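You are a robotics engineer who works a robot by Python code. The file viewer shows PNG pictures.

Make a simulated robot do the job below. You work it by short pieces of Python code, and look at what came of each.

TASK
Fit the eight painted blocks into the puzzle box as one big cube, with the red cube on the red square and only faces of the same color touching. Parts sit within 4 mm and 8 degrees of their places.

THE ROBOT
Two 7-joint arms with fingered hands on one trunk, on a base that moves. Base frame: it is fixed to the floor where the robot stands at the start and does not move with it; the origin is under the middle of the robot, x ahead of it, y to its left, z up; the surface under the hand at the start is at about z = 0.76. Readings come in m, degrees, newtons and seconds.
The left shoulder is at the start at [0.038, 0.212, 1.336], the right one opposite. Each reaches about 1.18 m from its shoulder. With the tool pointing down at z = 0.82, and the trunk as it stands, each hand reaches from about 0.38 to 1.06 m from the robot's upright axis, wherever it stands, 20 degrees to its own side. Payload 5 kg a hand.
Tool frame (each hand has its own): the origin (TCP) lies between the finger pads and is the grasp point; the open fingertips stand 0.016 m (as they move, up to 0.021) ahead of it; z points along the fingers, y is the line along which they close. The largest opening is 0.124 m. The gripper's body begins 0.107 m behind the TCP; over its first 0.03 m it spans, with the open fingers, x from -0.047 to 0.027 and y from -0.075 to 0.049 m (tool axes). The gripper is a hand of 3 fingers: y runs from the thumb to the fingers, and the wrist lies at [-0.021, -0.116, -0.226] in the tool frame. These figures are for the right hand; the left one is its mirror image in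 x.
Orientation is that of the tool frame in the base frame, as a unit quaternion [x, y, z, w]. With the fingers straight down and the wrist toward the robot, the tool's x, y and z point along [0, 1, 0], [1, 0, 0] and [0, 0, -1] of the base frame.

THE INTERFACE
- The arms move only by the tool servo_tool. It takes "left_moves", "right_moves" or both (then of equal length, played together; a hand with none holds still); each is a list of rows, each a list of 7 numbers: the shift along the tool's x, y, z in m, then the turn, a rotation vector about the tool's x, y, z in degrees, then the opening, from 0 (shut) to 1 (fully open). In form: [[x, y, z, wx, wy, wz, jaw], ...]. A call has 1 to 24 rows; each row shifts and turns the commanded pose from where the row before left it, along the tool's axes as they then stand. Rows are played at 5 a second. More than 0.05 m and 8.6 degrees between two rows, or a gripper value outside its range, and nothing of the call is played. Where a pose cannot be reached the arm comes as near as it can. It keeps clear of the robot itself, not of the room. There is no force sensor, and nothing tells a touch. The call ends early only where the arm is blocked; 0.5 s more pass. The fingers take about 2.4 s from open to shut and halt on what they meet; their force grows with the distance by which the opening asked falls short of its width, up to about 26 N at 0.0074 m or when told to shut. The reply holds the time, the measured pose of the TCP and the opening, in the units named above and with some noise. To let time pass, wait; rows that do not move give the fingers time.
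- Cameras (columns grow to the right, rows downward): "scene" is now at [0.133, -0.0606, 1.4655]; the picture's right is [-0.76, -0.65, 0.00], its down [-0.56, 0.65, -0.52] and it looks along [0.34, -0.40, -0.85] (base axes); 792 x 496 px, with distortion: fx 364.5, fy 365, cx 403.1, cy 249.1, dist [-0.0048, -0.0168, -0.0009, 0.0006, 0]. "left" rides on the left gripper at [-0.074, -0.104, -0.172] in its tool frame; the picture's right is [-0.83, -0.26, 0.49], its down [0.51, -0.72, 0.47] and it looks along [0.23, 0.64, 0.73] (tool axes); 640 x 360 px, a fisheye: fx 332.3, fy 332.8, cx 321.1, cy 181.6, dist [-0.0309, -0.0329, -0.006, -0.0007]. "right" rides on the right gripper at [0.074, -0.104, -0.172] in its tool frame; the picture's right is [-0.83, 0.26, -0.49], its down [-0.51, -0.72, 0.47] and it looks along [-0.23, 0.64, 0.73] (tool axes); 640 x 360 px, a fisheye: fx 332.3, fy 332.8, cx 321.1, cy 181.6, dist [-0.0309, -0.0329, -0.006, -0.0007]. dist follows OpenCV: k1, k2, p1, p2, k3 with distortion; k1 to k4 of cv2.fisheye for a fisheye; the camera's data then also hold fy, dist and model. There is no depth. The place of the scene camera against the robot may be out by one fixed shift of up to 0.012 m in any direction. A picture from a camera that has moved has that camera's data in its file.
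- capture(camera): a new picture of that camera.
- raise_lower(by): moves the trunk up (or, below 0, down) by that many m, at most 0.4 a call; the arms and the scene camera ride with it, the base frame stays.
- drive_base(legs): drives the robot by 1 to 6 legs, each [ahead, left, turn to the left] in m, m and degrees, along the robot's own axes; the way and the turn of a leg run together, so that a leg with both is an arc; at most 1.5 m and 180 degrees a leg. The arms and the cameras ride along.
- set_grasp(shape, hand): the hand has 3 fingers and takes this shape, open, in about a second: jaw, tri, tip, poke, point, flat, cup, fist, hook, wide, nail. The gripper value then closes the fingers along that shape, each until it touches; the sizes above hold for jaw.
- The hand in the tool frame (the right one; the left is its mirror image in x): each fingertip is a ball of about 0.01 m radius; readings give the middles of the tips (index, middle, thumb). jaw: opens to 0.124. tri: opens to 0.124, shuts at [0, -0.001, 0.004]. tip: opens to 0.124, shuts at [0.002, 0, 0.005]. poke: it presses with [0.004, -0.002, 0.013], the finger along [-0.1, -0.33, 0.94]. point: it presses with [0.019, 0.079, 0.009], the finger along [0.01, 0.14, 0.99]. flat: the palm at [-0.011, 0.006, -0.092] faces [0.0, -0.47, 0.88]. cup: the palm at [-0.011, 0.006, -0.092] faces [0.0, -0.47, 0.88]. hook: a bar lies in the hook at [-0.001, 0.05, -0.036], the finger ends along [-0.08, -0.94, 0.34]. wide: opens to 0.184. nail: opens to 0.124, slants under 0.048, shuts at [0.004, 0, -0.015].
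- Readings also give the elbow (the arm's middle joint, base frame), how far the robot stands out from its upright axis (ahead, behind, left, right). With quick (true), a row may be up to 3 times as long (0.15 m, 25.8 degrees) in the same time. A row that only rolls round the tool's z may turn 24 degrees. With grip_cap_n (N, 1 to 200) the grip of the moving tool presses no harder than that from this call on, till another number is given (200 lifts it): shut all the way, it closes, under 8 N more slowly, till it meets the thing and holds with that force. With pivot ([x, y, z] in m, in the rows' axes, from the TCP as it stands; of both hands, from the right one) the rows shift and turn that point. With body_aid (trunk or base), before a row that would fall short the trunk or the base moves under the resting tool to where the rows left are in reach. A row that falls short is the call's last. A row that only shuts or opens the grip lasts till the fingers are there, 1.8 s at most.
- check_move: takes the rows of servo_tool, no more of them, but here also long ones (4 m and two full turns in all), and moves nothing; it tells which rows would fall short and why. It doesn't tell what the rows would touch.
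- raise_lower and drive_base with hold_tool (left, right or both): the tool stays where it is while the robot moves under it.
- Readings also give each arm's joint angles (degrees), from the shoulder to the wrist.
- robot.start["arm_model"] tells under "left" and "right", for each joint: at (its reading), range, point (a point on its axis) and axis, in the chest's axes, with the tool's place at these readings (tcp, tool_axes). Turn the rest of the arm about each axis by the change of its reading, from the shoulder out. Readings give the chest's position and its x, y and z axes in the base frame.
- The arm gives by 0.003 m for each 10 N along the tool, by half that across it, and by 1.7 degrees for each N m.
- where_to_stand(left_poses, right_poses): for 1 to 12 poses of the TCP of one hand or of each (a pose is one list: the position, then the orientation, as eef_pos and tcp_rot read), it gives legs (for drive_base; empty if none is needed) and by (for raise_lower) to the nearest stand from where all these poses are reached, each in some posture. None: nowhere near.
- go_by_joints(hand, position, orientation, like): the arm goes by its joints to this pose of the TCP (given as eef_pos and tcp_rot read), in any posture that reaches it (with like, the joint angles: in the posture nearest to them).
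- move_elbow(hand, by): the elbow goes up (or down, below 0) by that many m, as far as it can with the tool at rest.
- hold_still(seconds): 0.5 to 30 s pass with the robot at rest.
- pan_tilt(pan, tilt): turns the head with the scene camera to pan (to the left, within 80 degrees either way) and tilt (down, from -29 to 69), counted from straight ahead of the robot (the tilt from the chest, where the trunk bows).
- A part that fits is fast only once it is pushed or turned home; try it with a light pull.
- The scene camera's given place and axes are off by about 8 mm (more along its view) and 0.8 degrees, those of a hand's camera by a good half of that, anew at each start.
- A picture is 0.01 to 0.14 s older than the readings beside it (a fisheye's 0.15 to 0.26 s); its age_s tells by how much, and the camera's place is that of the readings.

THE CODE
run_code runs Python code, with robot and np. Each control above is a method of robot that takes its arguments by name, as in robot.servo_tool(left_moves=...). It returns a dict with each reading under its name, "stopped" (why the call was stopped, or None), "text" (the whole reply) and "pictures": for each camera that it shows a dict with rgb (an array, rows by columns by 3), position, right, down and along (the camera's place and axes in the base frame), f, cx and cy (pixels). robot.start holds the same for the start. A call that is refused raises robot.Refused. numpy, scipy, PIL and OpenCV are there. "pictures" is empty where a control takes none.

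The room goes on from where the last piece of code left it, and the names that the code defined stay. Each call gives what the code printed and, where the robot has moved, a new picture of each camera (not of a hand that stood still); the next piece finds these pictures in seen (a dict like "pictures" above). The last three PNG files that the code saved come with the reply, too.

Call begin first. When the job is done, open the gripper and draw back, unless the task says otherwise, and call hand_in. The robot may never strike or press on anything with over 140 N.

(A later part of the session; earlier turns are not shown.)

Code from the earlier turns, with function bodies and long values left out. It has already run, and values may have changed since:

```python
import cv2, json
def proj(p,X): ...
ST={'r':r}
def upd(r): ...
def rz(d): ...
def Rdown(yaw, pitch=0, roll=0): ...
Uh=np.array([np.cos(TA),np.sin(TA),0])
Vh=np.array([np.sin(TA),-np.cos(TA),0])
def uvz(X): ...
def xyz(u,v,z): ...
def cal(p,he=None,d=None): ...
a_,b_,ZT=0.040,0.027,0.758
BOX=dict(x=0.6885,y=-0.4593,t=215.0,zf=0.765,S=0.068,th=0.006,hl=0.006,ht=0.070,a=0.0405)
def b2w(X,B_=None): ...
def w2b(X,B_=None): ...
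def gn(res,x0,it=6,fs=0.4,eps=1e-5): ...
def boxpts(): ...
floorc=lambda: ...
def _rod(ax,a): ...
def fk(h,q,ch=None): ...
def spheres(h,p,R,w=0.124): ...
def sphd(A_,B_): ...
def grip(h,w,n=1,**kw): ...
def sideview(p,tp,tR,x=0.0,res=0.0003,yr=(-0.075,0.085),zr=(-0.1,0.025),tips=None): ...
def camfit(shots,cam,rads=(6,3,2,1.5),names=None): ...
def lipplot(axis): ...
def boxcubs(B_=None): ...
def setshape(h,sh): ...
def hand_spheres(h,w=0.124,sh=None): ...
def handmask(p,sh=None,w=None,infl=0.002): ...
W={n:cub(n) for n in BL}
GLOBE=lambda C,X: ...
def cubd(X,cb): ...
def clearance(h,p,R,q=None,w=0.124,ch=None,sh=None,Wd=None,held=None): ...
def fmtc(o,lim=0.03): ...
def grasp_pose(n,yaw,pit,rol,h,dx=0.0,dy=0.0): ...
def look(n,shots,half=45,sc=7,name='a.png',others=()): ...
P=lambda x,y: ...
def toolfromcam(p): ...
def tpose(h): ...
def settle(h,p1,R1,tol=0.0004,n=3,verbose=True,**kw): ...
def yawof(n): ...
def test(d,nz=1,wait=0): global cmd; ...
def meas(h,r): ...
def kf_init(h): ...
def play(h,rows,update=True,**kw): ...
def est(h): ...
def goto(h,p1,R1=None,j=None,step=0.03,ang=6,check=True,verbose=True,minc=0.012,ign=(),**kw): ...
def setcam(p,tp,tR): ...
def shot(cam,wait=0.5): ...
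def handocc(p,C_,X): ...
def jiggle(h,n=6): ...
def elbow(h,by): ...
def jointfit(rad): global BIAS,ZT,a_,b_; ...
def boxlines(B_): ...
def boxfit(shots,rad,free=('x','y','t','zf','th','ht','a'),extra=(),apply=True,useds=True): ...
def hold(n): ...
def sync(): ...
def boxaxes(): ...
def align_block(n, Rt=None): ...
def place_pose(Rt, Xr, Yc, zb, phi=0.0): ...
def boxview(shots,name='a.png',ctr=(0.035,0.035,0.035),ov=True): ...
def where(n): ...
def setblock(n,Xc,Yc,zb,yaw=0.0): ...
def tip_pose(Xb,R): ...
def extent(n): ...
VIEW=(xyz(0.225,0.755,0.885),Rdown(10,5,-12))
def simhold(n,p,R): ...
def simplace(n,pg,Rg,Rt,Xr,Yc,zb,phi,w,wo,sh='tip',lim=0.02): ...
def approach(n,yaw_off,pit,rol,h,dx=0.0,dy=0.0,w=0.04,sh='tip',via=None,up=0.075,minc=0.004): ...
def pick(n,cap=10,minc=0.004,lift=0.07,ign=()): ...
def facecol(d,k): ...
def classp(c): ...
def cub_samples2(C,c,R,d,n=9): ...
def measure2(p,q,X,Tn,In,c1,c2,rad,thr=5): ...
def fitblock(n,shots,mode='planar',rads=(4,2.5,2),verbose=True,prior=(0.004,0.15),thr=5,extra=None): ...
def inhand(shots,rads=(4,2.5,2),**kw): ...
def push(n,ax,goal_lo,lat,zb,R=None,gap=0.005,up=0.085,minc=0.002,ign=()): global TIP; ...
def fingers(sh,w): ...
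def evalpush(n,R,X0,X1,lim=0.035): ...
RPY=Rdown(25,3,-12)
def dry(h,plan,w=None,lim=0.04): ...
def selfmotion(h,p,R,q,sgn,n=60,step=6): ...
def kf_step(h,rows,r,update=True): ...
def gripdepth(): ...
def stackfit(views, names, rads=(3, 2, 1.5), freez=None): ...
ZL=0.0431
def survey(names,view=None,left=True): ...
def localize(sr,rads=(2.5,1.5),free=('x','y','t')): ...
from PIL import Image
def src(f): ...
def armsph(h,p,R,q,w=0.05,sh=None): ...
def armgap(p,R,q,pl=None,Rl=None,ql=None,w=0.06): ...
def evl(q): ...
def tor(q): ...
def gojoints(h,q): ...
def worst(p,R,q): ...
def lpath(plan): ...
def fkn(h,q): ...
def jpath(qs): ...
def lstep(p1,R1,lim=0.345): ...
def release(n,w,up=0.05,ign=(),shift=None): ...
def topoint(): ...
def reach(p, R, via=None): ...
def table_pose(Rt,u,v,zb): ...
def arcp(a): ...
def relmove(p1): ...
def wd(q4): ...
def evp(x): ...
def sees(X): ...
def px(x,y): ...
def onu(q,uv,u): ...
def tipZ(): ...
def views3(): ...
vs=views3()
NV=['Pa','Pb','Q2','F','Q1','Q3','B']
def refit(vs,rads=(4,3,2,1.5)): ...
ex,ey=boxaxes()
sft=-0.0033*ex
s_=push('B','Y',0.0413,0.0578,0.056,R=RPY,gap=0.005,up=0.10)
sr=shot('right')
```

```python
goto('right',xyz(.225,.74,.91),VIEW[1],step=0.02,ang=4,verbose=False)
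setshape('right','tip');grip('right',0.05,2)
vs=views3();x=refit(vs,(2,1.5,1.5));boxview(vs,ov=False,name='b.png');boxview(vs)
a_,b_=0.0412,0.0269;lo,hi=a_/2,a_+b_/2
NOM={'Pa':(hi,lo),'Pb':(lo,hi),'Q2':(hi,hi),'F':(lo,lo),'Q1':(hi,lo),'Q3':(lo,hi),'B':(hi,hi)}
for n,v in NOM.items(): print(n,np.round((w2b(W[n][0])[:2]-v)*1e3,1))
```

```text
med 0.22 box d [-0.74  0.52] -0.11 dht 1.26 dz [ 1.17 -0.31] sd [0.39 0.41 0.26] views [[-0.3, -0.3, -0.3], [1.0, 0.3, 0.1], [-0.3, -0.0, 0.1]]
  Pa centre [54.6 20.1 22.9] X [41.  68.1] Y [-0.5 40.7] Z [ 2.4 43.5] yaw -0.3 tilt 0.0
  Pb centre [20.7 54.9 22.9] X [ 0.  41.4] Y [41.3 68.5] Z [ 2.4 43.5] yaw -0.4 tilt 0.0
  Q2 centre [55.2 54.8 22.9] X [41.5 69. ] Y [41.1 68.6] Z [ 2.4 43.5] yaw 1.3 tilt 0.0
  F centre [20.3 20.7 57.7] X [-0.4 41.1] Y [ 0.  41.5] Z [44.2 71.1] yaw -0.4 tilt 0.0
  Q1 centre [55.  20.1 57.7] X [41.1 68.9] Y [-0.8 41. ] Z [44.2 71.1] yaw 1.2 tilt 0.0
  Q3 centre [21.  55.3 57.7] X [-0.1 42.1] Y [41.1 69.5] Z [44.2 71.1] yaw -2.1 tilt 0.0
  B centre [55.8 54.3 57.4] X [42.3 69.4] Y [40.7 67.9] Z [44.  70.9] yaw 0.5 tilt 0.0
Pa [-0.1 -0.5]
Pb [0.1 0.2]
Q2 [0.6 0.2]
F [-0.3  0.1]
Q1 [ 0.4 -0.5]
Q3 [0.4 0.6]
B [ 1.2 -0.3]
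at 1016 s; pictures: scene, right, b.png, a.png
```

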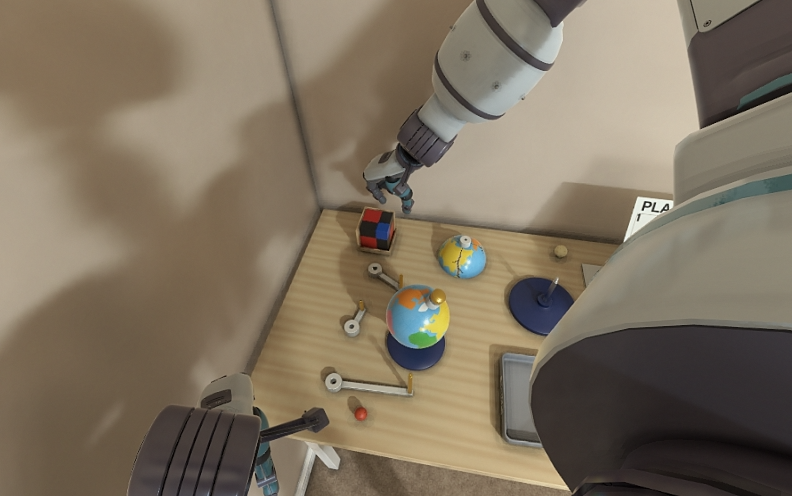

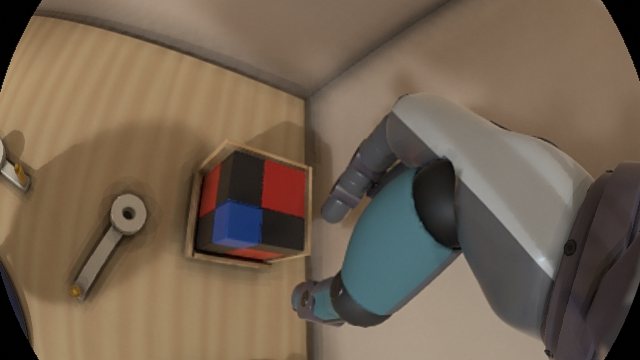

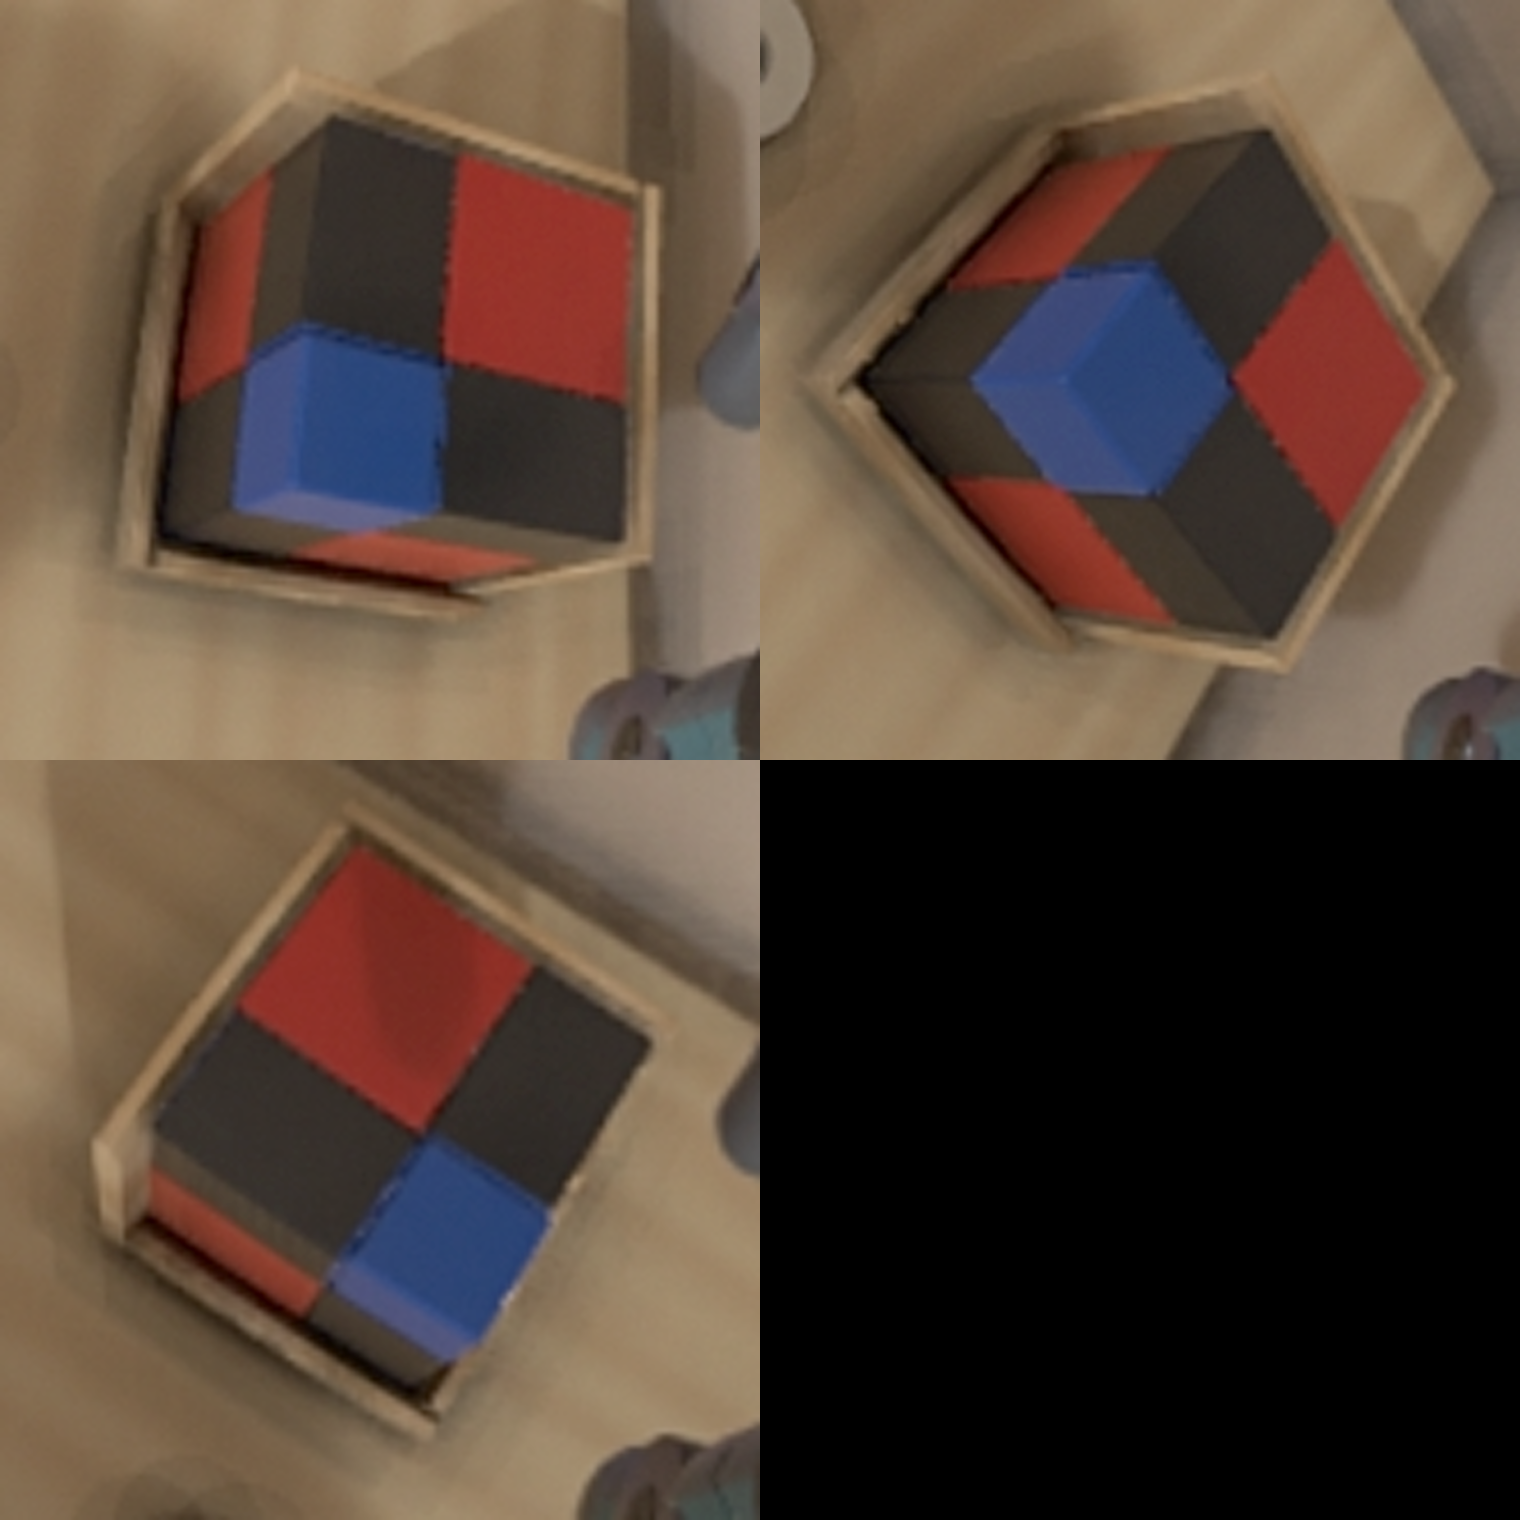

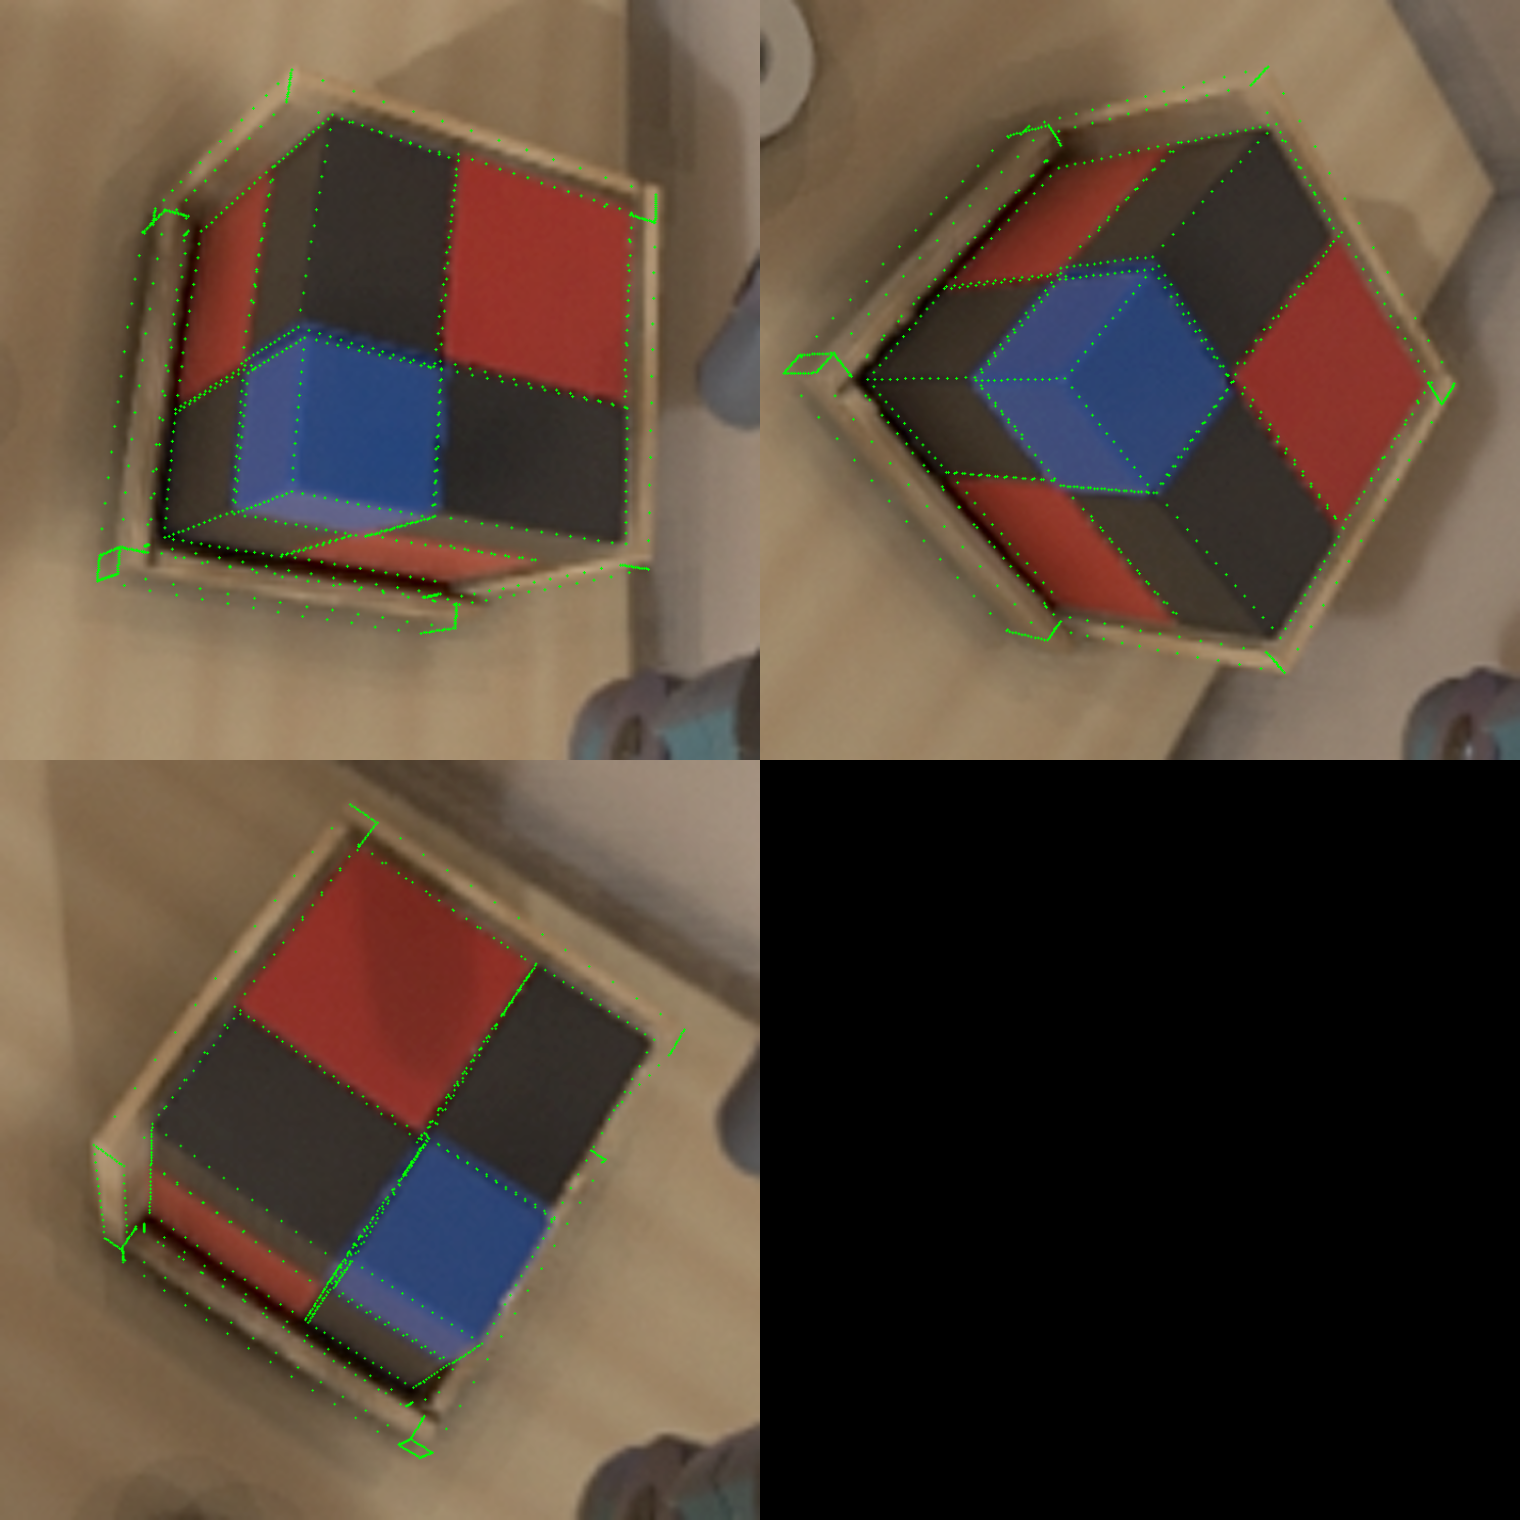

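```python
goto('right',xyz(.2,.71,.97),Rdown(20,0,-5),step=0.02,ang=4)
goto('right',xyz(.08,.62,1.04),Rdown(45,0,0),step=0.02,ang=4,minc=0.04)
setshape('right','jaw');grip('right',0.124,2,grip_cap_n=200)
r=upd(robot.hold_still(seconds=3));print(r['right_width'],r['left_width'],uvz(r['right_eef_pos']),uvz(r['left_eef_pos']),uvz(r['left_elbow']),uvz(r['right_elbow']),r['robot x, y, heading'])
s1=shot('scene',0);s0=dict(robot.start['pictures']['scene']);s0['cam']='scene'
def top(p):
    gu,gv=np.meshgrid(np.arange(0.47,-0.2,-0.001),np.arange(0.85,0.27,-0.001));X=gu.reshape(-1,1)*np.r_[Uh[:2],0]+gv.reshape(-1,1)*np.r_[Vh[:2],0]+[0,0,ZT+0.01]
    uv=proj(cal(p),X).reshape(*gu.shape,2).astype(np.float32);return cv2.remap(p['rgb'],uv[...,0],uv[...,1],cv2.INTER_CUBIC)
Image.fromarray(np.hstack([top(s0),top(s1)])).save('a.png')
```

```text
right uvz [0.2003 0.7101 0.97  ] est-err [0.3 0.1 0. ] innov [0.7 0.2 0. ] w 0.0504 q [-14, 124, -11, 118, 23, -10, 83] {}
right uvz [0.0796 0.6201 1.0403] est-err [-0.3 -0.3  0.3] innov [-0.6 -0.6  0.5] w 0.0504 q [12, 129, -39, 127, 10, 17, 73] {}
0.1189 0.124 [0.079  0.6201 1.0409] [0.3251 0.2109 0.9033] [ 0.3193 -0.2041  0.8901] [-0.2732  0.5396  1.6171] [-0.0006, 0.0, 0.0]
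at 1024 s; pictures: scene, right, a.png
```

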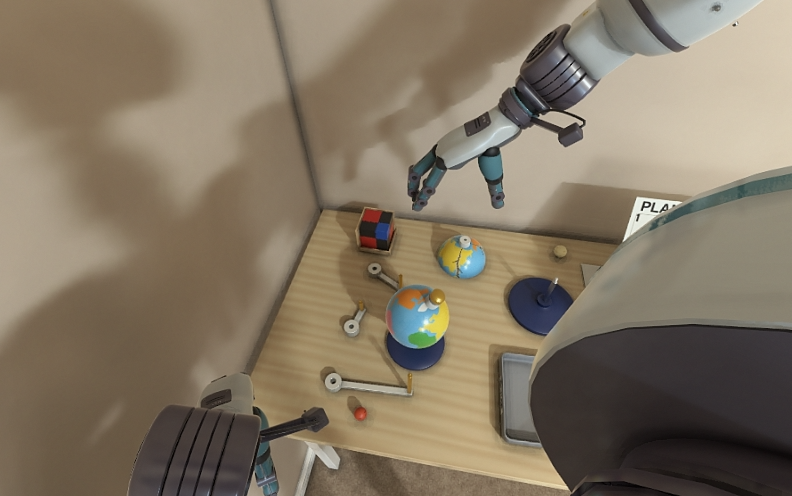

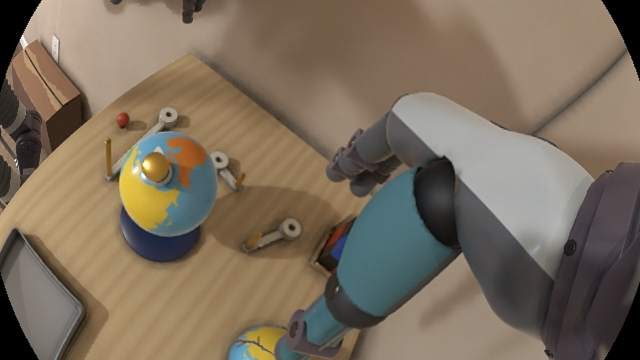

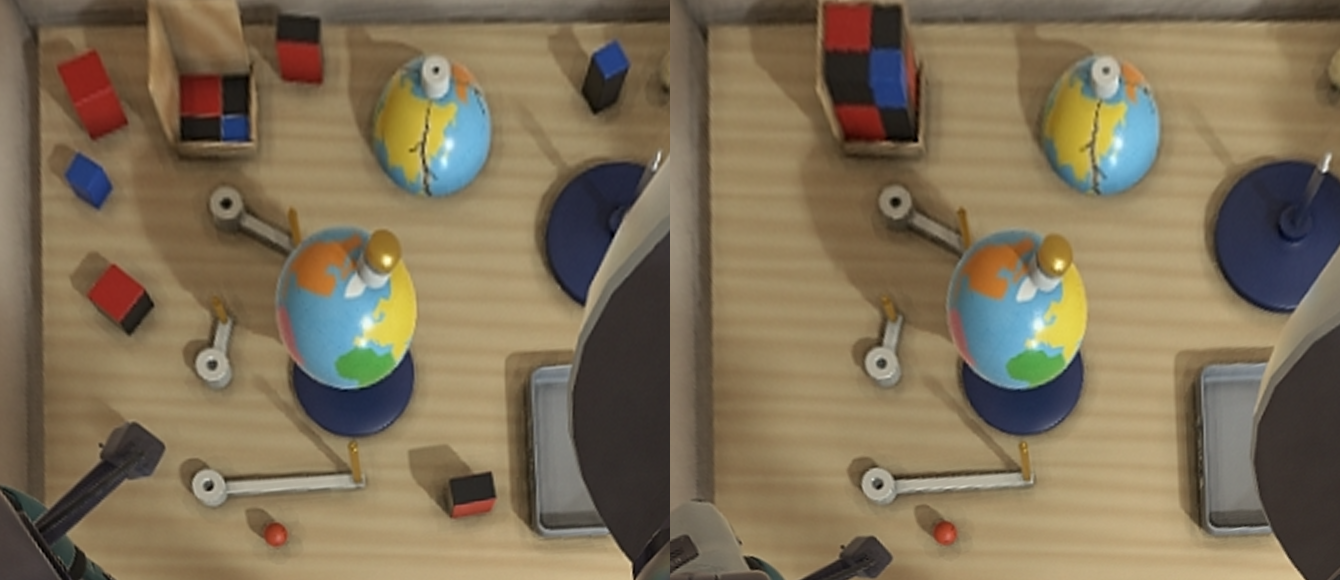

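Request:
hand_in()

```text
Handed in.
```

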